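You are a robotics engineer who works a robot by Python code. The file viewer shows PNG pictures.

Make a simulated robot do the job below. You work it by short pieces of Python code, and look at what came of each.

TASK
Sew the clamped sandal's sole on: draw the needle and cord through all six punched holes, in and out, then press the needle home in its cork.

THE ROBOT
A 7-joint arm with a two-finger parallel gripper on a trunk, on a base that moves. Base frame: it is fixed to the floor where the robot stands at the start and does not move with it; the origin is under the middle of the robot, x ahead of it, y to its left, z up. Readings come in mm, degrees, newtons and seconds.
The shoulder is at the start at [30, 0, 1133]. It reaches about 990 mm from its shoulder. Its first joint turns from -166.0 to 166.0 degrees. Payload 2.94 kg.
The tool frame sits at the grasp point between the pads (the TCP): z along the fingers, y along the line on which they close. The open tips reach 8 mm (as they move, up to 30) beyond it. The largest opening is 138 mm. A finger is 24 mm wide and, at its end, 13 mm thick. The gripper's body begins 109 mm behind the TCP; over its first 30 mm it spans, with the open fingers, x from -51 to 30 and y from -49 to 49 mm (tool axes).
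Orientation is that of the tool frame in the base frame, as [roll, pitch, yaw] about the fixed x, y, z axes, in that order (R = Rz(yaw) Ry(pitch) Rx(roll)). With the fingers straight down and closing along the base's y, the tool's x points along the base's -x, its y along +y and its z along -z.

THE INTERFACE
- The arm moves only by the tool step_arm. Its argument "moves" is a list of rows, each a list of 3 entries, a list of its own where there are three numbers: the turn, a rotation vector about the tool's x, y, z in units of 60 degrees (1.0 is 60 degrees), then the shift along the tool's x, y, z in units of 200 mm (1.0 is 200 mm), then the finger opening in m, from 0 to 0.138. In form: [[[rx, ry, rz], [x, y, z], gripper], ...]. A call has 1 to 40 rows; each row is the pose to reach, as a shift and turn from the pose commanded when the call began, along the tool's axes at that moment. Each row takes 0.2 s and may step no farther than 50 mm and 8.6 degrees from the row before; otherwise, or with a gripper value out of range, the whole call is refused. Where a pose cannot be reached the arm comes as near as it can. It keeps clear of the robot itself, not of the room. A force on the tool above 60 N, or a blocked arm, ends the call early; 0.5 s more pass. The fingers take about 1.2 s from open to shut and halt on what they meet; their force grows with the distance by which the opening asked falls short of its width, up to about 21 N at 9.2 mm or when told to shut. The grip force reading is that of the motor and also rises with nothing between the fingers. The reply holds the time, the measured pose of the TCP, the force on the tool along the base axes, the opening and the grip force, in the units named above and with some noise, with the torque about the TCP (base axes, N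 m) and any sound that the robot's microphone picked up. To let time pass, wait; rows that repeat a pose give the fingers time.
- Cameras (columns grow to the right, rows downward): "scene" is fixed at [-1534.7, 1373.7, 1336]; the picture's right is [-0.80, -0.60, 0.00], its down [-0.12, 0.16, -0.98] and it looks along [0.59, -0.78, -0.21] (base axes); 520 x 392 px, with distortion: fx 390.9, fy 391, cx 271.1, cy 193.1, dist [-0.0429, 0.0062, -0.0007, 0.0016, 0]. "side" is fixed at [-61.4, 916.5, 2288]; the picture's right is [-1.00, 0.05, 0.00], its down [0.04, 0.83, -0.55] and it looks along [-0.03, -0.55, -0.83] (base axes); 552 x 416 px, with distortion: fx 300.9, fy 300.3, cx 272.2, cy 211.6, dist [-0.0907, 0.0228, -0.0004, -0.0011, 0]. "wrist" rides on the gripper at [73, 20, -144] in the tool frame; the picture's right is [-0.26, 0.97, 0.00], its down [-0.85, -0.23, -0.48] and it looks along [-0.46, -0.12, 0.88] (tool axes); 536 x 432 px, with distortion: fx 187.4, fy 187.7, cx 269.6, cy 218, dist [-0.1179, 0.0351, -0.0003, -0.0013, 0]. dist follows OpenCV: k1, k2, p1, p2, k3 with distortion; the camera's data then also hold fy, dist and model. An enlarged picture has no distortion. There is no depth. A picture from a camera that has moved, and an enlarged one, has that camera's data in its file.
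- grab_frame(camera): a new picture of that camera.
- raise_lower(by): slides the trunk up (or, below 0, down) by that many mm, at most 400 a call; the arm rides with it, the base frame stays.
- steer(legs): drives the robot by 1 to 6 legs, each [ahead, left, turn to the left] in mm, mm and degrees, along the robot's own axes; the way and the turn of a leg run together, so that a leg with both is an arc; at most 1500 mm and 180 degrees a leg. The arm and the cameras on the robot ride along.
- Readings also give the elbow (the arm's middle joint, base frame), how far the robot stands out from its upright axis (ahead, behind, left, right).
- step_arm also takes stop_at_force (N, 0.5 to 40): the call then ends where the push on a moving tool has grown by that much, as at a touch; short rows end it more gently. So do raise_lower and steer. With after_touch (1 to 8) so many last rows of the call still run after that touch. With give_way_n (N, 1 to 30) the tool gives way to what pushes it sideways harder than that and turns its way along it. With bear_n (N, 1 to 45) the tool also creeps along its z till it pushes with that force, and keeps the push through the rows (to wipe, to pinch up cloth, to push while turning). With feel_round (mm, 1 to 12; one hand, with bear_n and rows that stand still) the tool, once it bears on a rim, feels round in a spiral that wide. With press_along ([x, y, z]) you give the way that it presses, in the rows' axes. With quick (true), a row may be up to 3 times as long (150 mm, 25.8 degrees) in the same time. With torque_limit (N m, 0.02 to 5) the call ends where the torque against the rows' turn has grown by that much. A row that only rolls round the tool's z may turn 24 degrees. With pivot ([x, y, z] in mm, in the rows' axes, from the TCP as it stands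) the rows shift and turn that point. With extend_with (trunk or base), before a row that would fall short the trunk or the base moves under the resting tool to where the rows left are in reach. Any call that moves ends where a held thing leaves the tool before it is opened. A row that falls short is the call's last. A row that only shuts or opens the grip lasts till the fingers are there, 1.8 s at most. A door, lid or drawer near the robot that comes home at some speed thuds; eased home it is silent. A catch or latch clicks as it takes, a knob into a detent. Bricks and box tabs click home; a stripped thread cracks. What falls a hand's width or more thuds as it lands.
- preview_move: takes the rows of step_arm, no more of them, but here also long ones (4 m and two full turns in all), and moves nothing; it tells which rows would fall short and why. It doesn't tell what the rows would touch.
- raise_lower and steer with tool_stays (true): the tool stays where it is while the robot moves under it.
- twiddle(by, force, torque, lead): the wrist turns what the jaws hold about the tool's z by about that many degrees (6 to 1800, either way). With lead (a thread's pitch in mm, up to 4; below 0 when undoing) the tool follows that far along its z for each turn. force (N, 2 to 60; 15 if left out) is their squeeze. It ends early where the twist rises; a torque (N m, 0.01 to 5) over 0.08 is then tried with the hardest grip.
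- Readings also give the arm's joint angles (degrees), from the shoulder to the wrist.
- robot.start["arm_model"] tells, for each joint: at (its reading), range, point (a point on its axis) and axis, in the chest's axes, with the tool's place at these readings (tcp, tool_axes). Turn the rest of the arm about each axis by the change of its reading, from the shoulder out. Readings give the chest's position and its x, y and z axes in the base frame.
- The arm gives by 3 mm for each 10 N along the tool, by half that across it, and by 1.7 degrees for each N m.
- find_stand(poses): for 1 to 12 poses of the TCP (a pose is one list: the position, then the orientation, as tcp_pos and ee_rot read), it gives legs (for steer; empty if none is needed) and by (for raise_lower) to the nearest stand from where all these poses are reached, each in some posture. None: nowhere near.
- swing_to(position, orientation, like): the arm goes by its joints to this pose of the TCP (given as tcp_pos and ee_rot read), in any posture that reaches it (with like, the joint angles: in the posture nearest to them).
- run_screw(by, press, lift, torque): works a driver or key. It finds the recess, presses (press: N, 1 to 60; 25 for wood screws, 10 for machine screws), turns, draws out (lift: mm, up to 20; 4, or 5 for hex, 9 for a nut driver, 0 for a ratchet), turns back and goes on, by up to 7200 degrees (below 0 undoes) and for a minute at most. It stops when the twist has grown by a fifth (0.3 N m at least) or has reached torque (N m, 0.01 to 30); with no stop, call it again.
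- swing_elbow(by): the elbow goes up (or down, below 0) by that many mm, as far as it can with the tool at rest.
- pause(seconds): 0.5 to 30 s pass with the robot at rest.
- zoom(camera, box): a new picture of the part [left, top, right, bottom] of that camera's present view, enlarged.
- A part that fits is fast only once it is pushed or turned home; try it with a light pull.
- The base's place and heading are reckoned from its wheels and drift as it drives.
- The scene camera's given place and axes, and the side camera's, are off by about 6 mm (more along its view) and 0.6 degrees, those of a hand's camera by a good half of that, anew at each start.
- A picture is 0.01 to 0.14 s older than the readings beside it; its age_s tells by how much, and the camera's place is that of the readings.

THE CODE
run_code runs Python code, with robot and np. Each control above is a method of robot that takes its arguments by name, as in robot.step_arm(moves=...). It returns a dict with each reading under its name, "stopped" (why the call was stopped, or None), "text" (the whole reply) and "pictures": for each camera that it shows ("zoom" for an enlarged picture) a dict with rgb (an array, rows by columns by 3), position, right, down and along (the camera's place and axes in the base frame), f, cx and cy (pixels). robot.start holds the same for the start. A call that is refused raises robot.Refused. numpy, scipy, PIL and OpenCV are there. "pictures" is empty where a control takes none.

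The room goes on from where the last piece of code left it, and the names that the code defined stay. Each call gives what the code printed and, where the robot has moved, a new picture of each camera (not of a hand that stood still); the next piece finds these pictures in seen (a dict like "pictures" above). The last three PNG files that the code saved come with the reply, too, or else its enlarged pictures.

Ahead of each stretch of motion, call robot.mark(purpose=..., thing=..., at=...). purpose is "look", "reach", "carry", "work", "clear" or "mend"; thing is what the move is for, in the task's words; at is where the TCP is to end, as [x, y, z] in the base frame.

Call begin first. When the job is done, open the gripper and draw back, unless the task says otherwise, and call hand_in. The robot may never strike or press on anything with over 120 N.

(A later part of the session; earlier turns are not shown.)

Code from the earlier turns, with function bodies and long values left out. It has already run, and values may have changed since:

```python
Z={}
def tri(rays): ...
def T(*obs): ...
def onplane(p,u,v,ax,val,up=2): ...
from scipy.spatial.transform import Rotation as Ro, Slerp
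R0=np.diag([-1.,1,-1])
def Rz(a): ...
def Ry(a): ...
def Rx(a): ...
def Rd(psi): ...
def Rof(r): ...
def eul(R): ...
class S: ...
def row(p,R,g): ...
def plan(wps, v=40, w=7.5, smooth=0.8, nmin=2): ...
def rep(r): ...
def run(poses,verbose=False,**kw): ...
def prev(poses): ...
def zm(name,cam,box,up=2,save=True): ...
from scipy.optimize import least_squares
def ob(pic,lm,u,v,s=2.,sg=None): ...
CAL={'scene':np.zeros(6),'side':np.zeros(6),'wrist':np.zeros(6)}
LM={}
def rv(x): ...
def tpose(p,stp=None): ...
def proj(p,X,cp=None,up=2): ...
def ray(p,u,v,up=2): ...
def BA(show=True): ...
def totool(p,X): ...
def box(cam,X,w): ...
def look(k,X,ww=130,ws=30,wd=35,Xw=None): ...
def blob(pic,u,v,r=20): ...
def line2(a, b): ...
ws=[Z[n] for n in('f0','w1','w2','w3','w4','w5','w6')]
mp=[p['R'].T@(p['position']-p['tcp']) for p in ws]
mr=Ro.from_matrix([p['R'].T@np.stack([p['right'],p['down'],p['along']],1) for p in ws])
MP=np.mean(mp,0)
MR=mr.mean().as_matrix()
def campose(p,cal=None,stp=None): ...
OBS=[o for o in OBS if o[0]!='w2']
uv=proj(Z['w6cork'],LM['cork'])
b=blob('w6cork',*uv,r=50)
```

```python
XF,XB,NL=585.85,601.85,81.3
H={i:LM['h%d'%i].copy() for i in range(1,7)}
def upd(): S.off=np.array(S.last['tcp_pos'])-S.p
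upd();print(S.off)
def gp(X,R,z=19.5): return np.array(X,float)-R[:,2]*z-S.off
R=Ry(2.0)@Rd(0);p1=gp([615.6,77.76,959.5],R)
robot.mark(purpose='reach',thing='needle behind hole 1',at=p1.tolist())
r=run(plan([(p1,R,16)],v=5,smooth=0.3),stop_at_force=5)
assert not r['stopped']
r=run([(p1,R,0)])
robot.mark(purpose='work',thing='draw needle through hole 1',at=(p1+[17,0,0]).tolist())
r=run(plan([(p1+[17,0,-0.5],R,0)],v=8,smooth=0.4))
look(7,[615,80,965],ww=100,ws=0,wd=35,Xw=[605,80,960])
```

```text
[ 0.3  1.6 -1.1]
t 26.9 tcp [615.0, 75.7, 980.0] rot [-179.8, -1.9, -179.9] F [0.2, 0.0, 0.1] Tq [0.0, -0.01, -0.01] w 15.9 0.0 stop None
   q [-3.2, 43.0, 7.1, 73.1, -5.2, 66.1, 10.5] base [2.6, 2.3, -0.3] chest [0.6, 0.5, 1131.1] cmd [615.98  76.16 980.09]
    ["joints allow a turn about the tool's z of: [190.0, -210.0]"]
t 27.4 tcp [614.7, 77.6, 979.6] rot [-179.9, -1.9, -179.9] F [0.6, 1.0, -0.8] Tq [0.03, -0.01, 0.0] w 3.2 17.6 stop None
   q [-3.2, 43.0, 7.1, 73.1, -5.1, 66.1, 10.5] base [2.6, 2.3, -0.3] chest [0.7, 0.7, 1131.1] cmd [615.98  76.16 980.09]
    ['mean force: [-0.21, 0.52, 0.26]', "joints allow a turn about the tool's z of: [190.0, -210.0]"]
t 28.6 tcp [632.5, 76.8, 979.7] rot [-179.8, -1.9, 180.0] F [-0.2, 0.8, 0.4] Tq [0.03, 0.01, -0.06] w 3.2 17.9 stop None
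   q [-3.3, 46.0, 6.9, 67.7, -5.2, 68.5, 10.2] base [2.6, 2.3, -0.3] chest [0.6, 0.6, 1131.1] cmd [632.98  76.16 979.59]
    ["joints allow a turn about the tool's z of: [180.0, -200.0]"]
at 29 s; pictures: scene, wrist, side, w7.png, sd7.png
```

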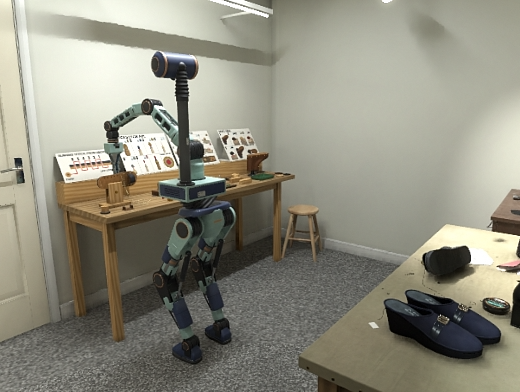

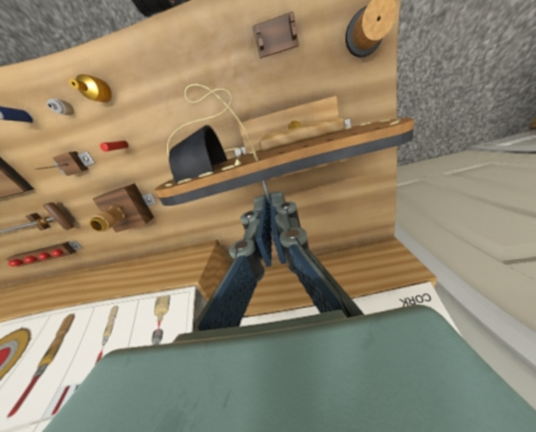

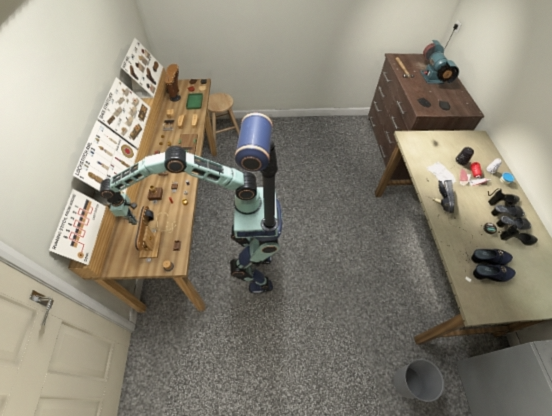

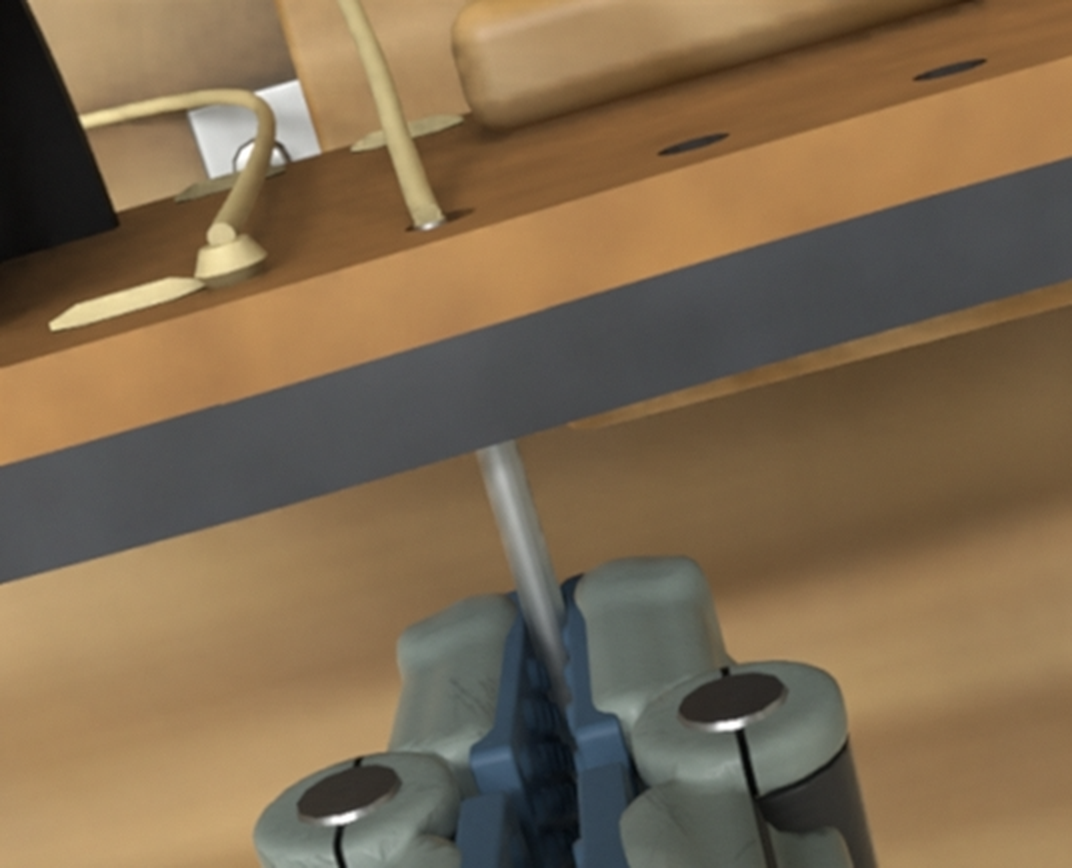

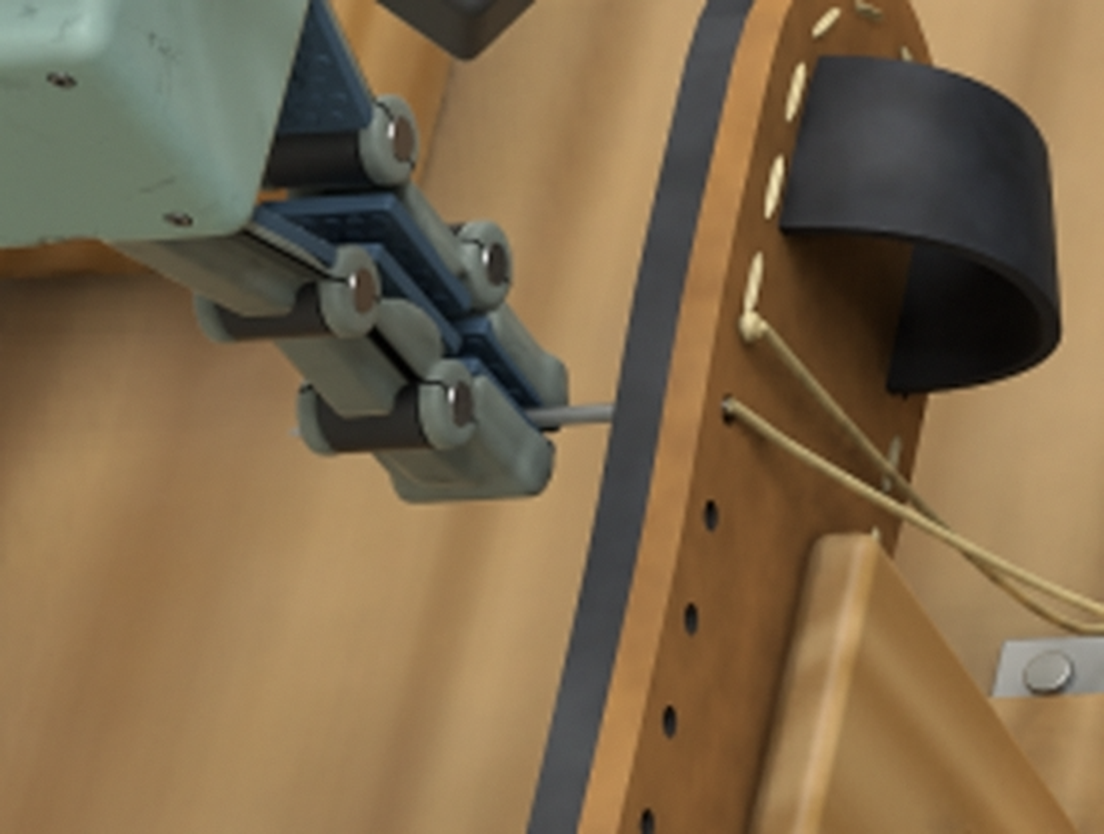

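```python
S.off=np.zeros(3)
p2=gp([615.6,77.6,959.5],R)
robot.mark(purpose='reach',thing='needle, nearer its eye',at=p2.tolist())
r=run([(S.p,R,13)]+plan([(p2,R,13)],v=8,smooth=0.4))
look(8,[625,80,965],ww=110,ws=0,wd=35,Xw=[625,80,960])
print(onplane(seen['scene']|{'cam':'scene'},221,17,0,960,up=1),onplane(seen['scene']|{'cam':'scene'},270,15,0,760,up=1))
print('poster',T(('sc_back',108,228),('sd_back',210,556)),T(('sc_back',182,430),('sd_back',440,630)),T(('sc_back',511,111),('sd_back',354,143)))
```

```text
t 30.2 tcp [616.4, 77.9, 978.8] rot [-179.8, -1.9, 179.9] F [-0.1, -0.9, 0.0] Tq [-0.01, 0.03, 0.03] w 12.6 0.1 stop None
   q [-3.4, 43.2, 7.0, 73.0, -5.1, 66.0, 10.8] base [2.6, 2.3, -0.3] chest [0.6, 0.4, 1131.1] cmd [616.28  77.6  978.99]
    ["joints allow a turn about the tool's z of: [190.0, -210.0]"]
[  960.   -1215.46  2116.37] [  760.   -1641.9   2181.04]
poster (array([ 946.85,  293.72, 1086.86]), [0.4, 0.4]) (array([849.28, 291.79, 912.69]), [0.9, 0.9]) (array([ 900.9 ,  -80.83, 1174.65]), [0.1, 0.1])
at 30 s; pictures: scene, wrist, side, w8.png, sd8.png
```

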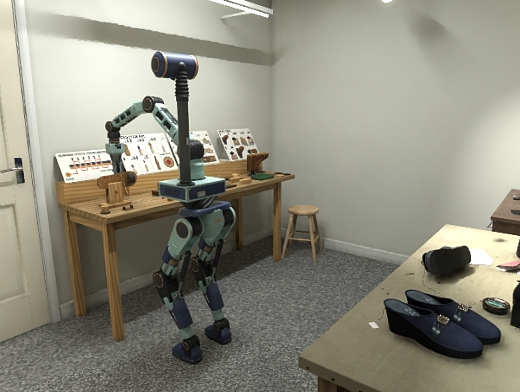

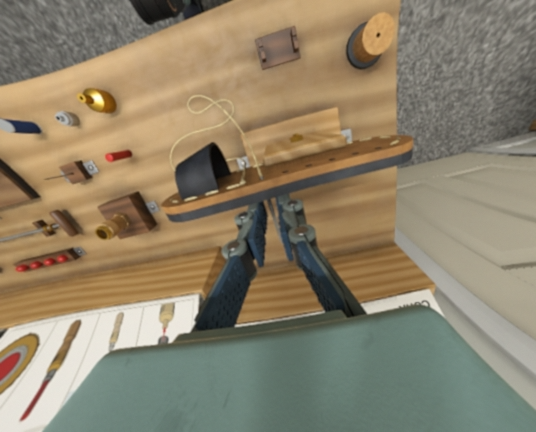

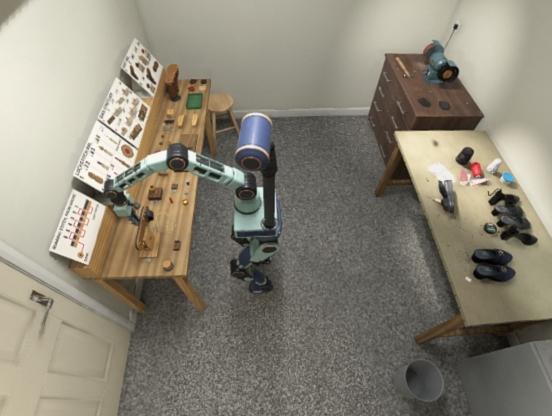

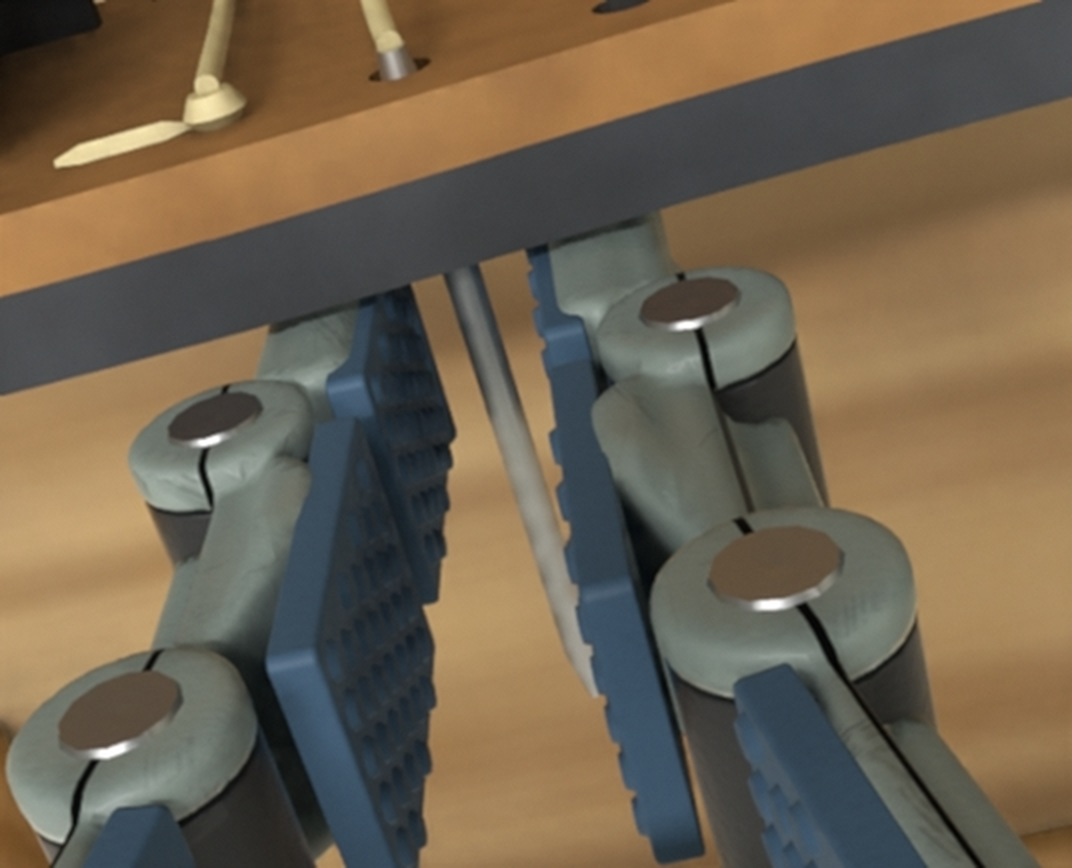

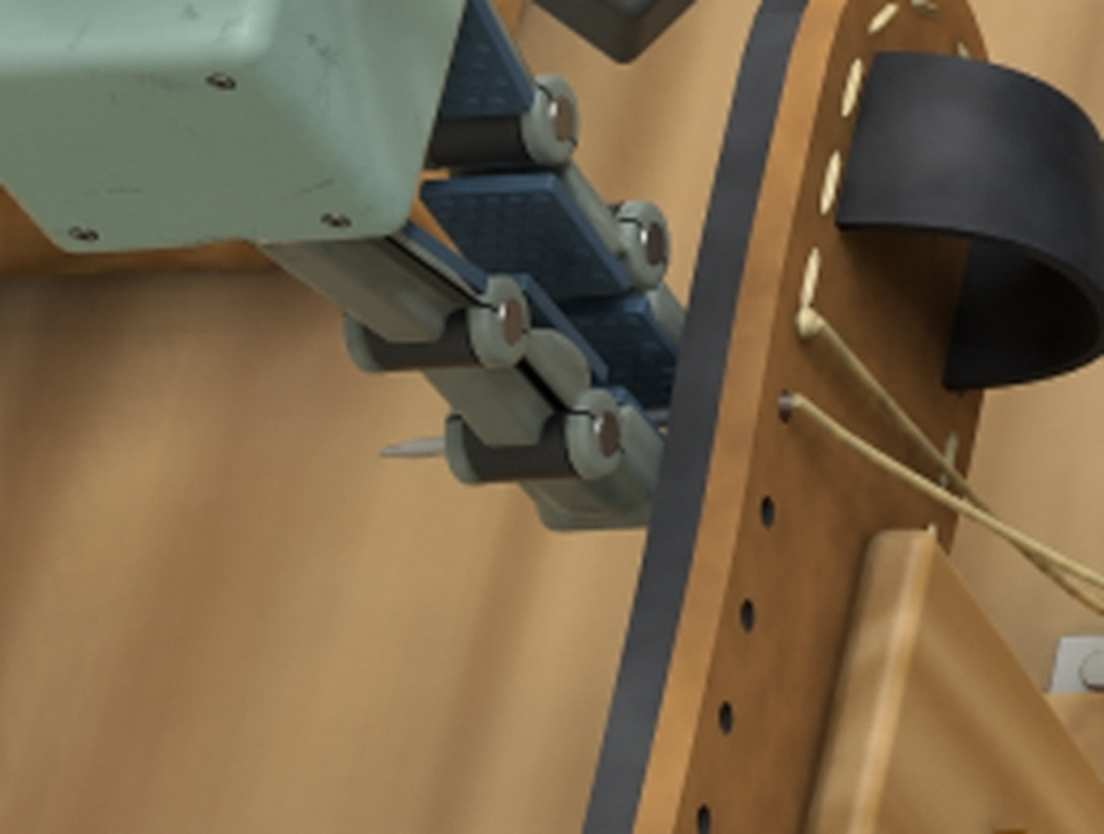

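```python
print('tip',T(('w8',600,703),('sd8',378,455)),'eye',T(('w8',393,50),('sd8',794,402)))
AM=robot.start['arm_model']
def fk(q):
    Rm=np.eye(3);t=np.zeros(3);pts=[]
    for i in range(7):
        a=np.array(AM['axis'][i]);p=np.array(AM['point'][i]);pts.append(Rm@p+t)
        Ri=rv(a/np.linalg.norm(a)*(q[i]-AM['at'][i]));t=t+Rm@(p-Ri@p);Rm=Rm@Ri
    c=np.array(S.last['chest position'])
    return Rm@AM['tcp']+t+c,Rm@np.array(AM['tool_axes']).T,np.array(pts)+c
def ik(p,R,q0):
    lo,hi=np.array(AM['range']).T
    def f(q):
        a,b,_=fk(q);return np.r_[a-p,Ro.from_matrix(R.T@b).as_rotvec(degrees=True)*3,(q-q0)*0.05]
    s=least_squares(f,np.clip(q0,lo+.01,hi-.01),bounds=(lo,hi));return s.x,np.linalg.norm(s.fun[:6])
def sim(poses,step=3):
    q=np.array(S.last['joint angles'],float)
    for i,x in enumerate(poses):
        q,e=ik(np.array(x[0],float),x[1],q)
        if i%step==0 or i==len(poses)-1:print(np.round(x[0]),np.round(q),round(e,1))
up1=[([650,77.6,978],R,0,12),([690,78,1010],Ry(-15)@R0,0,25),([720,78,1200],Ry(-60)@R0,0),([700,78,1500],Ry(-90)@R0,0),([680,78,1760],Ry(-108)@R0,0)]
ps=plan(up1,v=42,w=7.5);print(len(ps));sim(ps)
prev(up1+[([680,78,1850],Ry(-120)@R0,0)]);
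```

```text
tip (array([663.66,  78.18, 951.27]), [0.6, 0.6]) eye (array([583.45,  77.78, 962.6 ]), [0.0, 0.0])
28
[617.  78. 979.] [-3. 43.  7. 73. -5. 67. 10.] 0.0
[645.  78. 980.] [-3. 47.  7. 65. -5. 69. 10.] 0.0
[ 689.   78. 1021.] [-4. 39.  6. 75. -8. 50. 12.] 0.0
[ 706.   78. 1111.] [ -8.  24.   1.  91. -13.  26.  19.] 0.0
[ 718.   78. 1209.] [-30.  17. -24. 101. -25.   5.  34.] 0.1
[ 711.   78. 1331.] [-58.  13. -56. 100. -27.   0.  38.] 0.1
[ 703.   78. 1455.] [-79.  13. -79.  94. -25.  -2.  38.] 0.0
[ 694.   78. 1580.] [-78.  11. -79.  82. -26.   1.  37.] 0.0
[ 684.   78. 1704.] [-52.  11. -52.  62. -18.   8.  26.] 0.1
[ 680.   78. 1760.] [-37.  14. -39.  49.  -8.  12.  17.] 0.0
would fall short: row 6 (row 6: the arm is stretched; short by 8.0 mm and 1.0 degrees; the last pose is in reach with the trunk moved by 100.0 mm; with extend_with the robot looks for a place from which the rows are in reach)
at 30 s; pictures: scene, wrist, side
```

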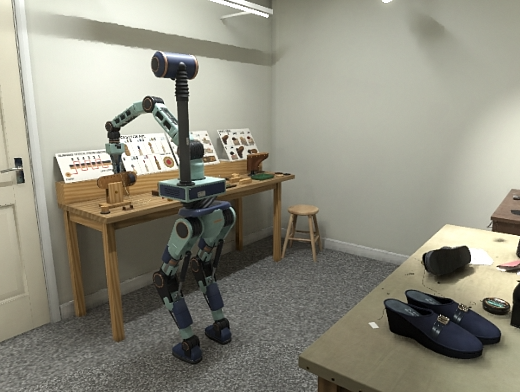

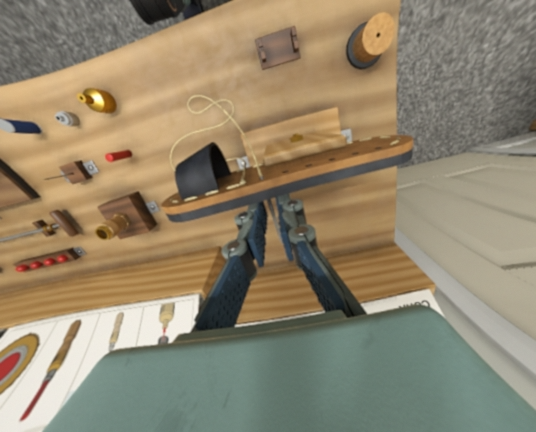

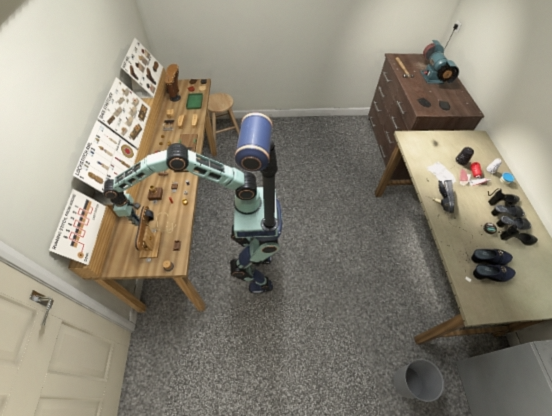

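```python
r=run([(S.p,S.R,0)])
robot.mark(purpose='work',thing='draw cord through hole 1',at=[645,78,1820])
r=run(plan([([645,77.6,975.5],R,0,10),([680,78,1000],Ry(-10)@R0,0,22),([690,78,1130],Ry(-28)@R0,0)],v=35,smooth=0.6))
look(9,S.p+[25,0,-10],ww=0,ws=35,wd=40)
zm('sd9b','side',[105,175,195,265]);
```

```text
t 31.0 tcp [616.7, 78.0, 978.8] rot [-180.0, -1.9, 179.9] F [0.0, 0.0, 0.6] Tq [-0.01, -0.01, -0.03] w 2.8 18.0 stop None
   q [-3.2, 43.3, 7.1, 72.7, -5.0, 66.2, 10.6] base [2.6, 2.3, -0.3] chest [0.7, 0.4, 1131.1] cmd [616.28  77.6  978.99]
    ['mean force: [0.07, -0.13, 0.25]', "joints allow a turn about the tool's z of: [190.0, -210.0]"]
t 33.5 tcp [690.6, 79.2, 1129.4] rot [179.8, 27.8, 179.8] F [-0.1, 0.4, 0.7] Tq [0.02, -0.01, 0.0] w 2.8 17.9 stop None
   q [-5.0, 27.0, 4.8, 79.9, -8.5, 46.0, 13.2] base [2.6, 2.3, -0.3] chest [0.8, 0.4, 1131.1] cmd [ 690.   78. 1130.]
    ["joints allow a turn about the tool's z of: [200.0, -210.0]"]
at 34 s; pictures: scene, wrist, side, sc9.png, sd9.png, sd9b.png
```

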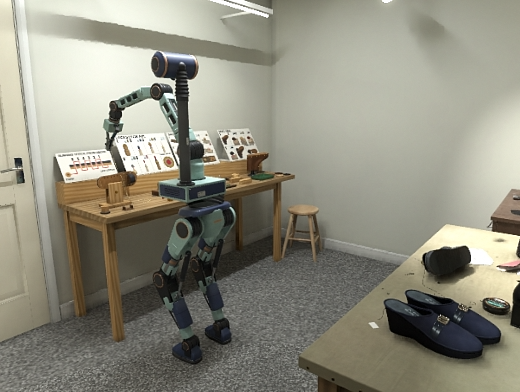

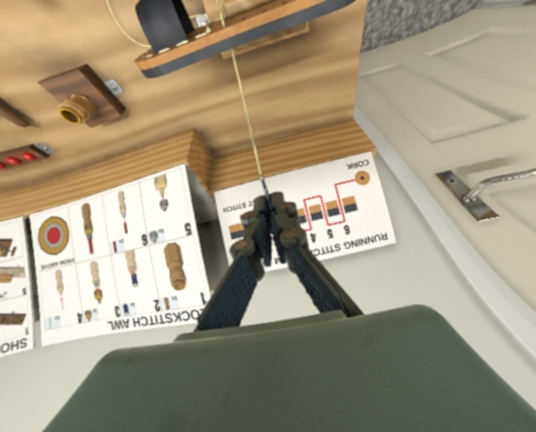

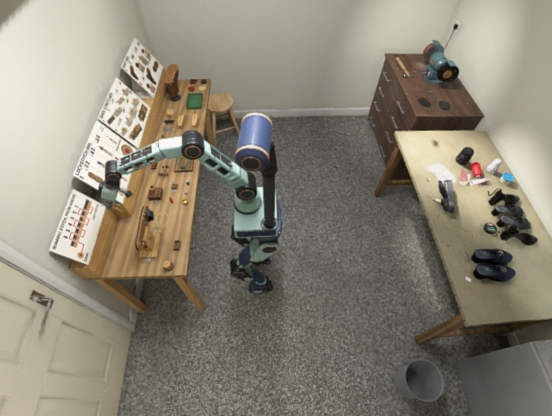

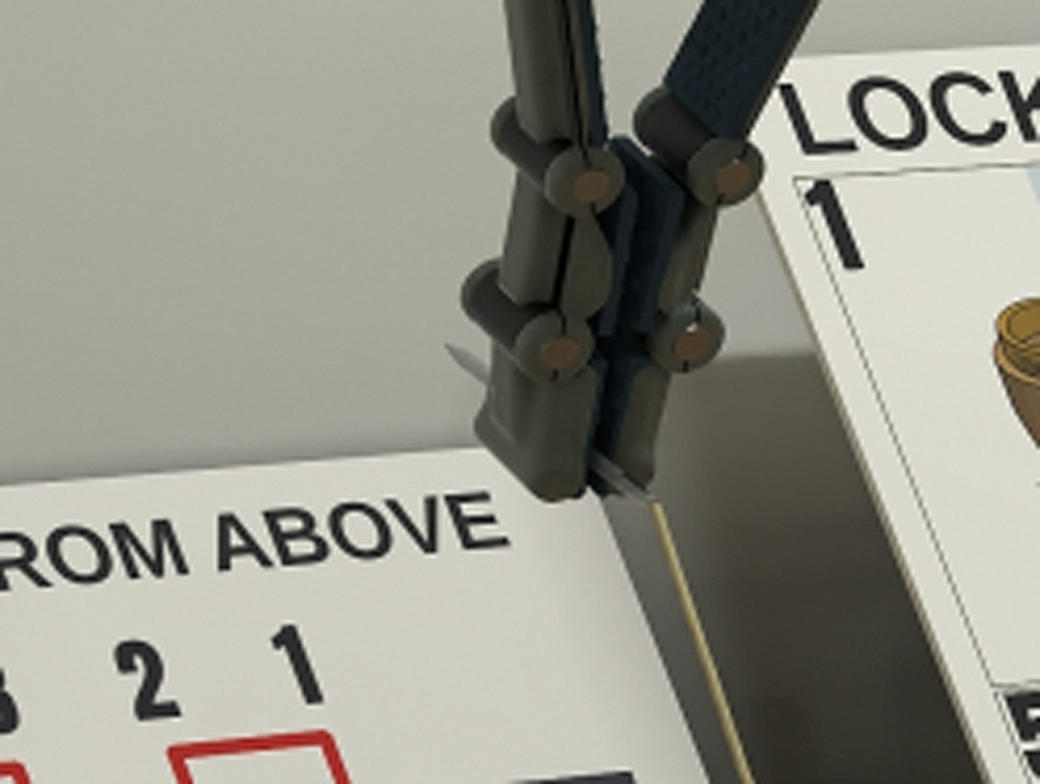

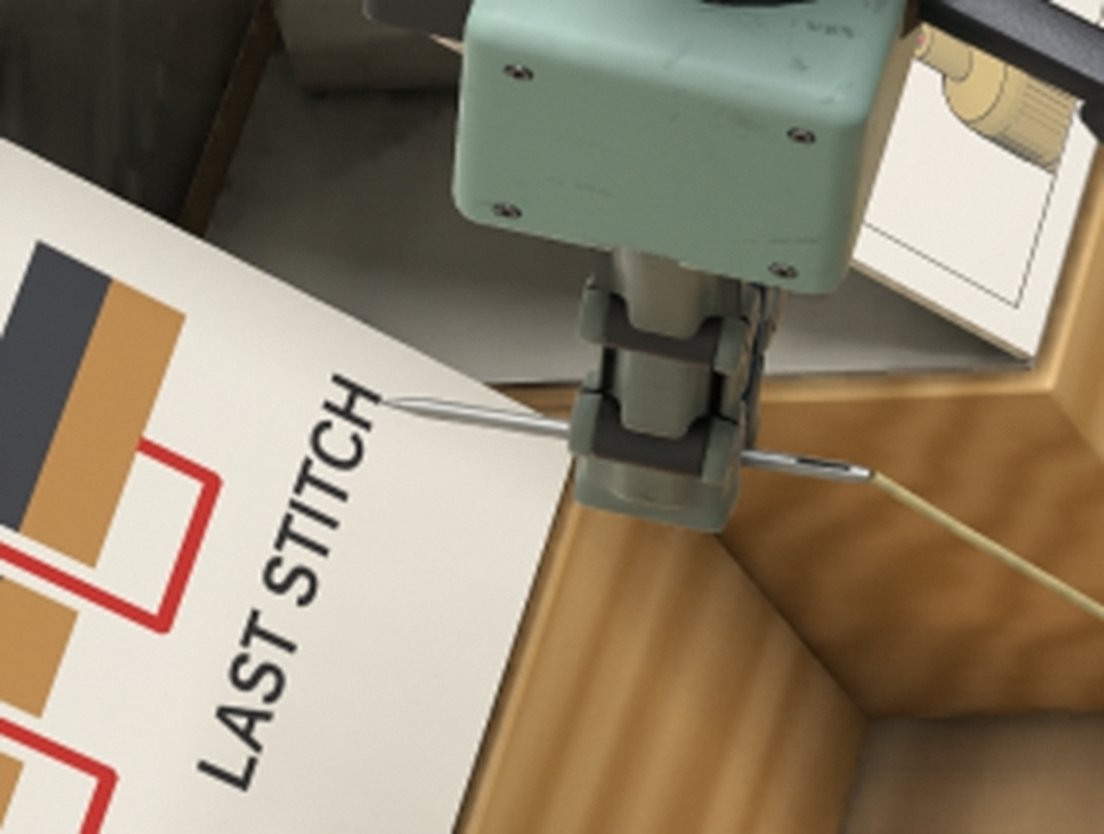

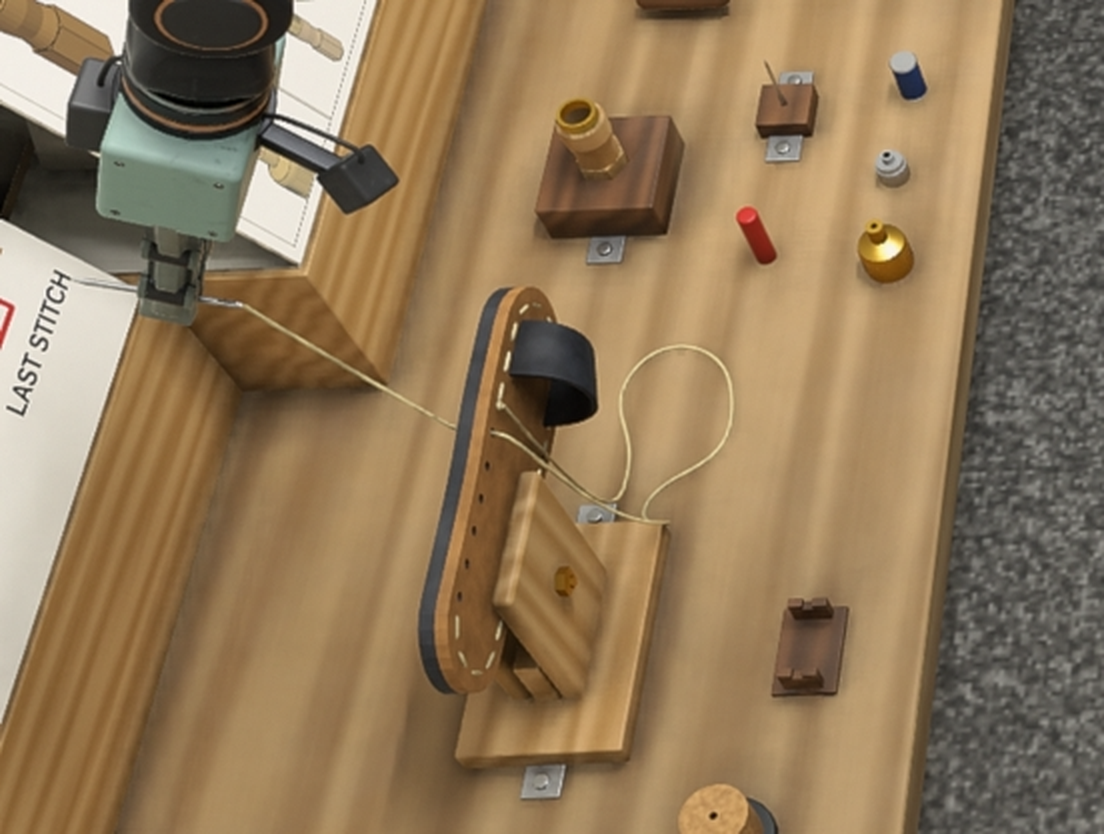

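```python
ob('sc9','T_d3',561,351,2.5,(1,1));ob('sc9','T_d3',693,343,2.5,(1,-1));ob('sc9','T_m3',591,186,2.5,(1,1));ob('sc9','T_m3',733,178,2.5,(1,-1))
for nm,a,b in(('tip',(444,343),(380,401)),('eye',(652,498),(872,474))):
    X,e=T(('sc9',*a),('sd9',*b));print(nm,X,e,totool(Z['sc9'],X))
    setattr(S,nm,totool(Z['sc9'],X))
ps=plan([([680,78,1450],Ry(-62)@R0,0),([645,78,1740],Ry(-98)@R0,0)],v=42);sim(ps,4)
r=run(ps)
def eyew(): return np.array(S.last['tcp_pos'])+Rof(S.last)@S.eye
print('drawn',np.linalg.norm(eyew()-[XB,*H[1][1:]]))
look(10,[580,90,940],ww=0,ws=45,wd=50)
```

```text
tip [ 742.94   78.79 1128.9 ] [0.3, 0.3] [-46.06  -0.32  24.86]
eye [ 665.67   79.68 1100.78] [0.3, 0.3] [35.4   0.35 13.69]
[ 690.   78. 1133.] [-5. 26.  5. 80. -9. 46. 13.] 0.0
[ 686.   78. 1270.] [ -6.  15.   4.  81. -11.  42.  15.] 0.0
[ 680.   78. 1436.] [ -8.   7.   3.  75. -16.  39.  17.] 0.0
[ 662.   78. 1601.] [ -9.   3.   3.  66. -23.  32.  22.] 0.0
[ 645.   78. 1737.] [-11.   7.   3.  51. -29.  28.  24.] 0.0
[ 645.   78. 1740.] [-11.   7.   3.  50. -29.  27.  24.] 0.0
t 38.7 tcp [645.5, 78.7, 1740.5] rot [1.7, 81.8, 1.5] F [-0.5, 0.8, -0.9] Tq [-0.01, 0.01, 0.04] w 2.8 17.9 stop None
   q [-11.3, 6.8, 1.8, 51.1, -29.8, 26.7, 25.2] base [2.6, 2.3, -0.3] chest [0.8, 0.5, 1131.1] cmd [ 645.   78. 1740.]
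    ["joints allow a turn about the tool's z of: [150.0, -200.0]"]
drawn 748.7269875562364
at 39 s; pictures: scene, wrist, side, sc10.png, sd10.png
```

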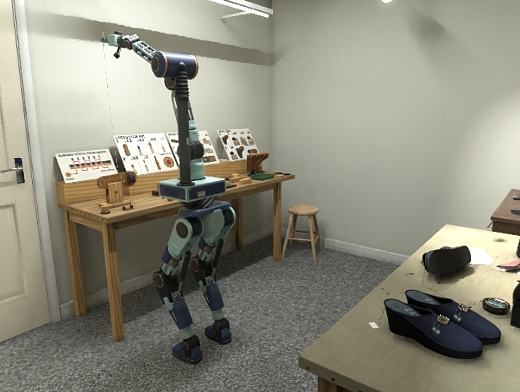

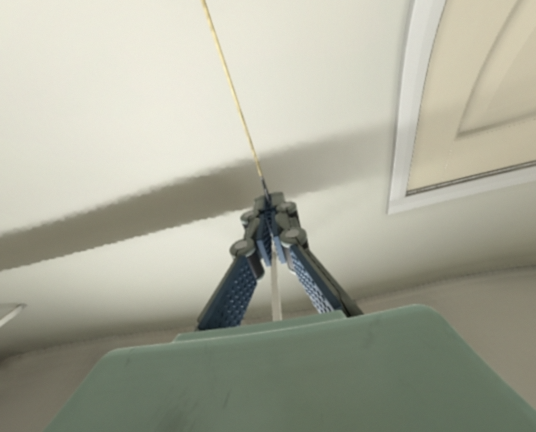

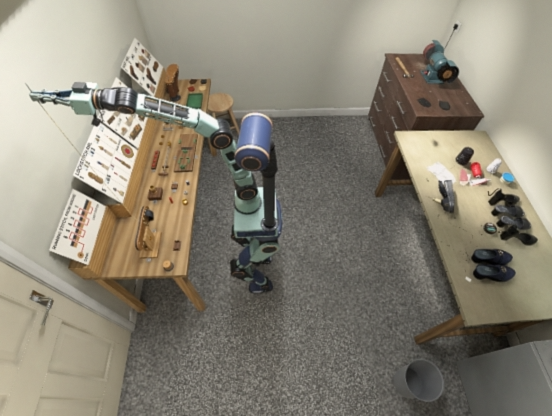

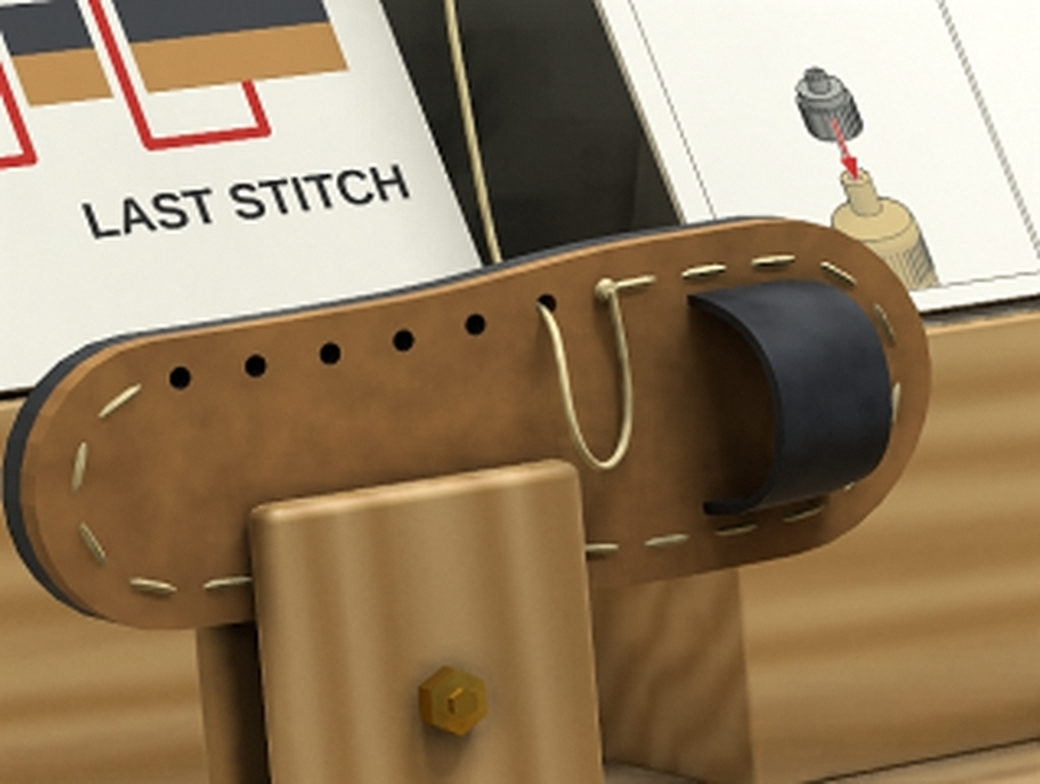

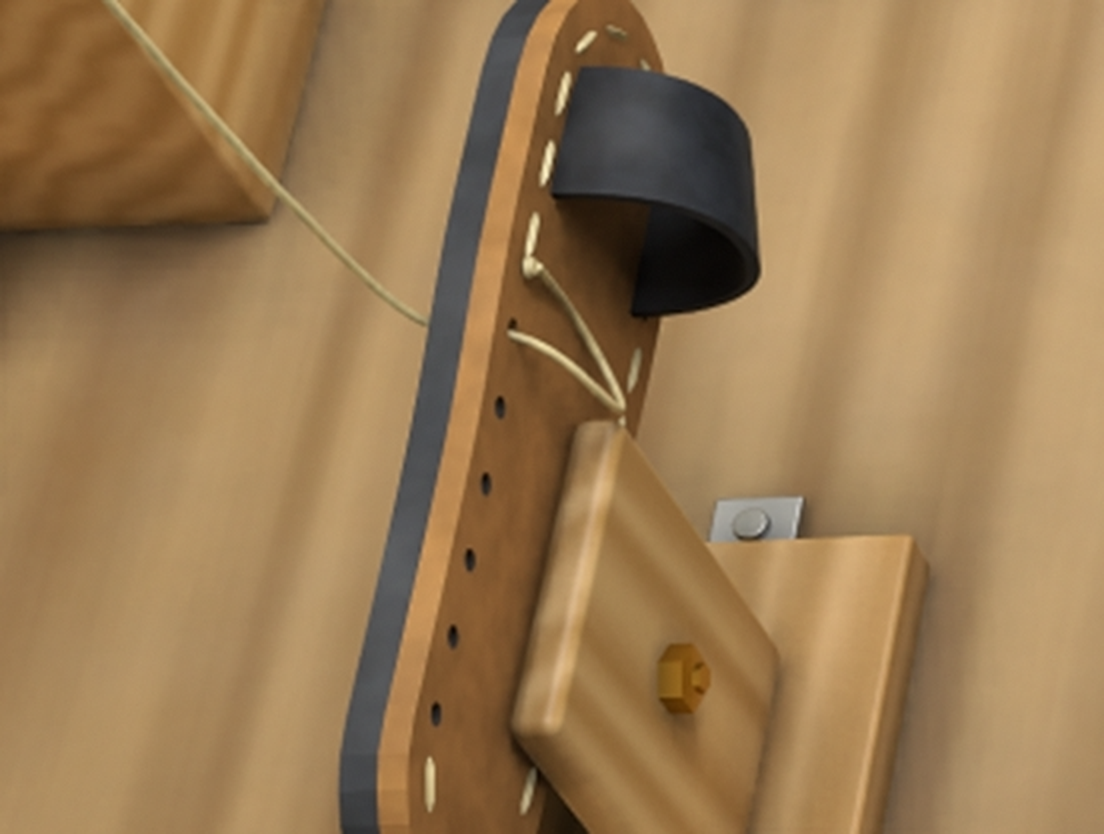

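```python
def tcp_for_eye(E,R): return np.array(E,float)-R@S.eye
Rn=Ry(-106)@R0;pn=tcp_for_eye(eyew()+[-4,0,84],Rn);print(pn)
rr=prev([(pn,Rn,0)])
if 'every row' in rr['text']:
    r=run(plan([(pn,Rn,0)],v=5,smooth=0.4),stop_at_force=3)
    print('drawn',np.linalg.norm(eyew()-[XB,*H[1][1:]]))
    look(11,[580,90,950],ww=0,ws=35,wd=40)
```

```text
[ 637.18   78.78 1821.67]
every row is in reach
t 44.2 tcp [636.7, 79.7, 1820.4] rot [0.7, 73.9, 0.6] F [0.2, 0.2, -0.3] Tq [-0.02, 0.0, -0.05] w 2.8 18.2 stop None
   q [-11.2, 18.1, 4.4, 24.3, -26.6, 33.6, 17.1] base [2.6, 2.3, -0.3] chest [0.8, 0.5, 1131.1] cmd [ 637.18   78.78 1821.67]
    ["joints allow a turn about the tool's z of: [160.0, -190.0]"]
drawn 830.9214317870195
at 45 s; pictures: scene, wrist, side, sc11.png, sd11.png
```

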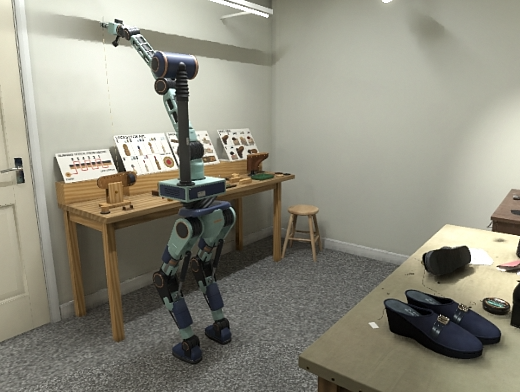

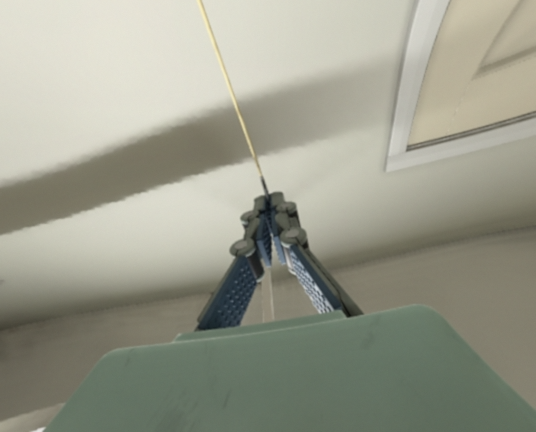

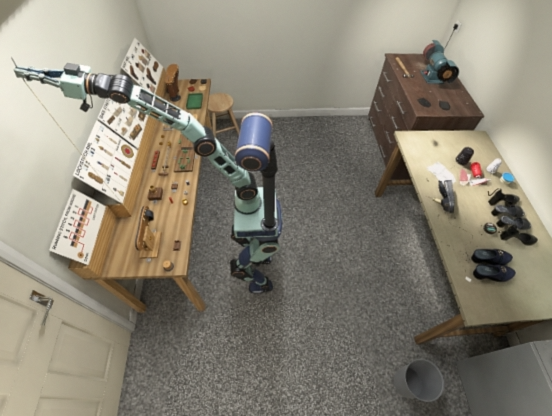

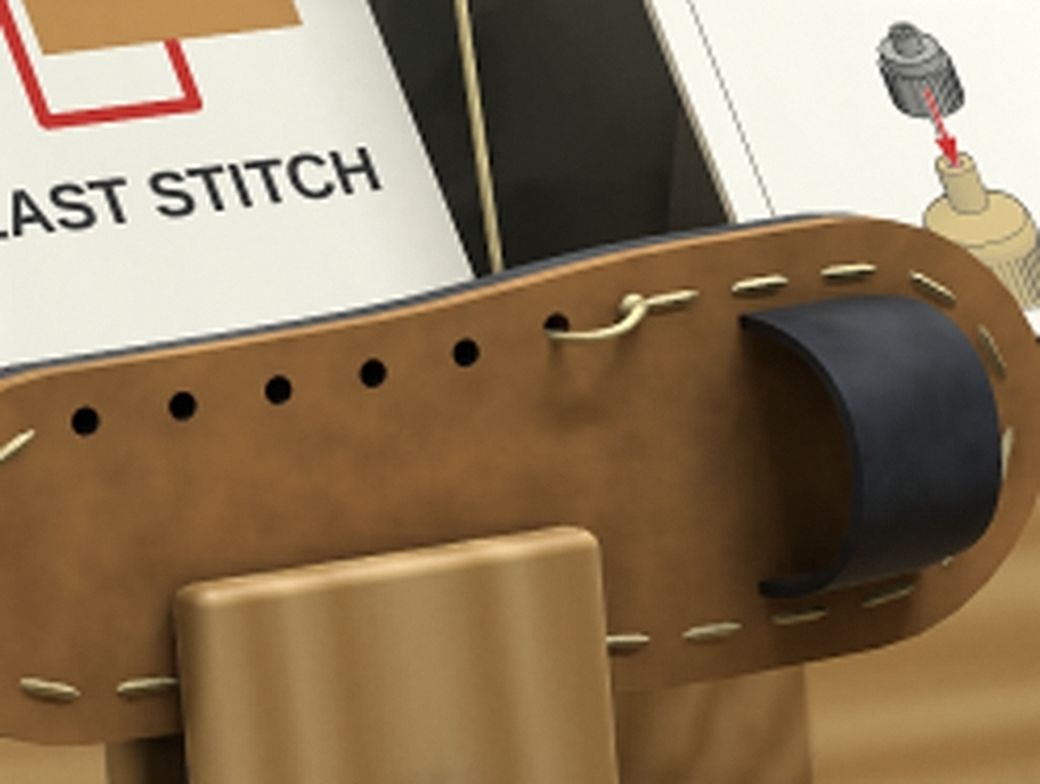

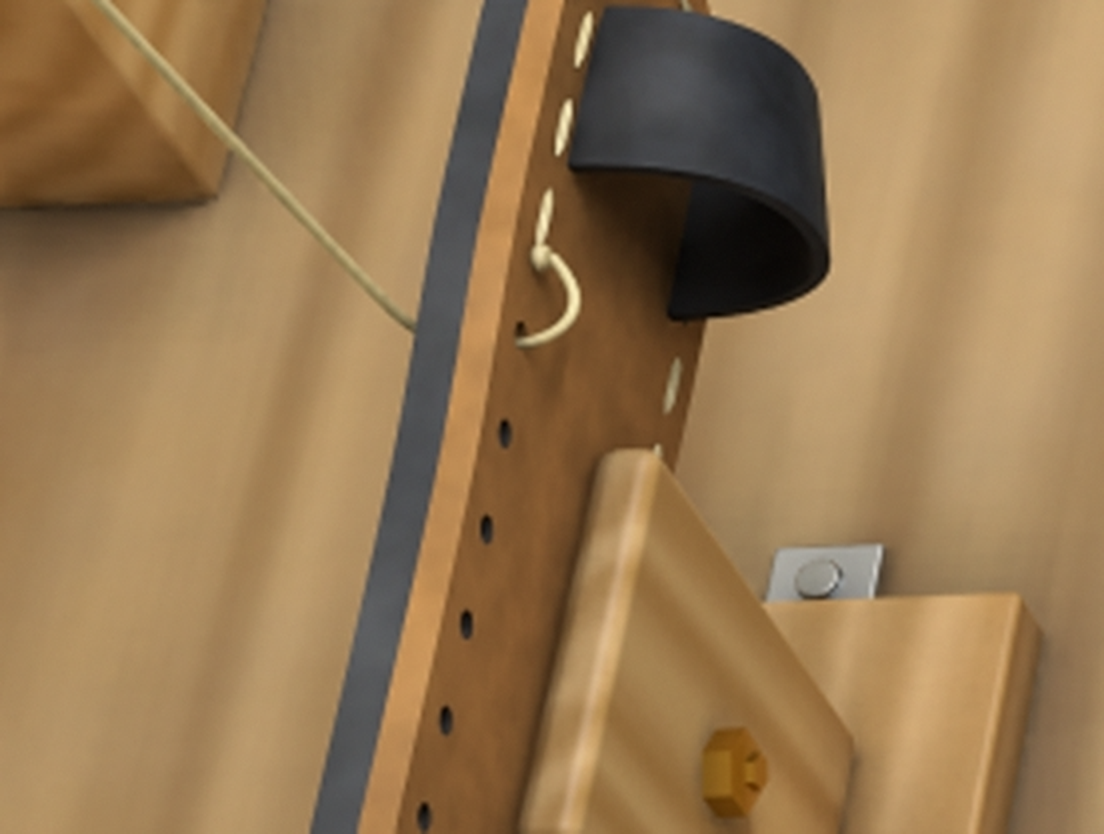

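```python
Rn=Ry(-111)@R0;pn=tcp_for_eye(eyew()+[-8,0,17],Rn);print(pn)
rr=prev([(pn,Rn,0)])
if 'every row' in rr['text']:
    r=run(plan([(pn,Rn,0)],v=2.5,smooth=0.4)+[(pn,Rn,0)]*2,stop_at_force=2.5)
    print('drawn',np.linalg.norm(eyew()-[XB,*H[1][1:]]))
    look(12,[580,90,950],ww=0,ws=35,wd=40)
    zm('w12','wrist',[220,150,310,222])
```

```text
[ 626.2    79.77 1835.33]
every row is in reach
t 47.6 tcp [626.4, 81.0, 1832.2] rot [0.5, 69.3, 0.2] F [-0.6, 1.1, -1.9] Tq [-0.02, 0.03, 0.03] w 2.8 17.7 stop None
   q [-13.2, 13.4, 0.3, 33.8, -31.6, 24.8, 24.4] base [2.6, 2.3, -0.3] chest [0.9, 0.5, 1131.1] cmd [ 626.2    79.77 1835.33]
    ['mean force: [-0.41, -0.07, -2.25]', "joints allow a turn about the tool's z of: [170.0, -200.0]"]
drawn 844.1253489090649
at 48 s; pictures: scene, wrist, side, sc12.png, sd12.png, w12.png
```

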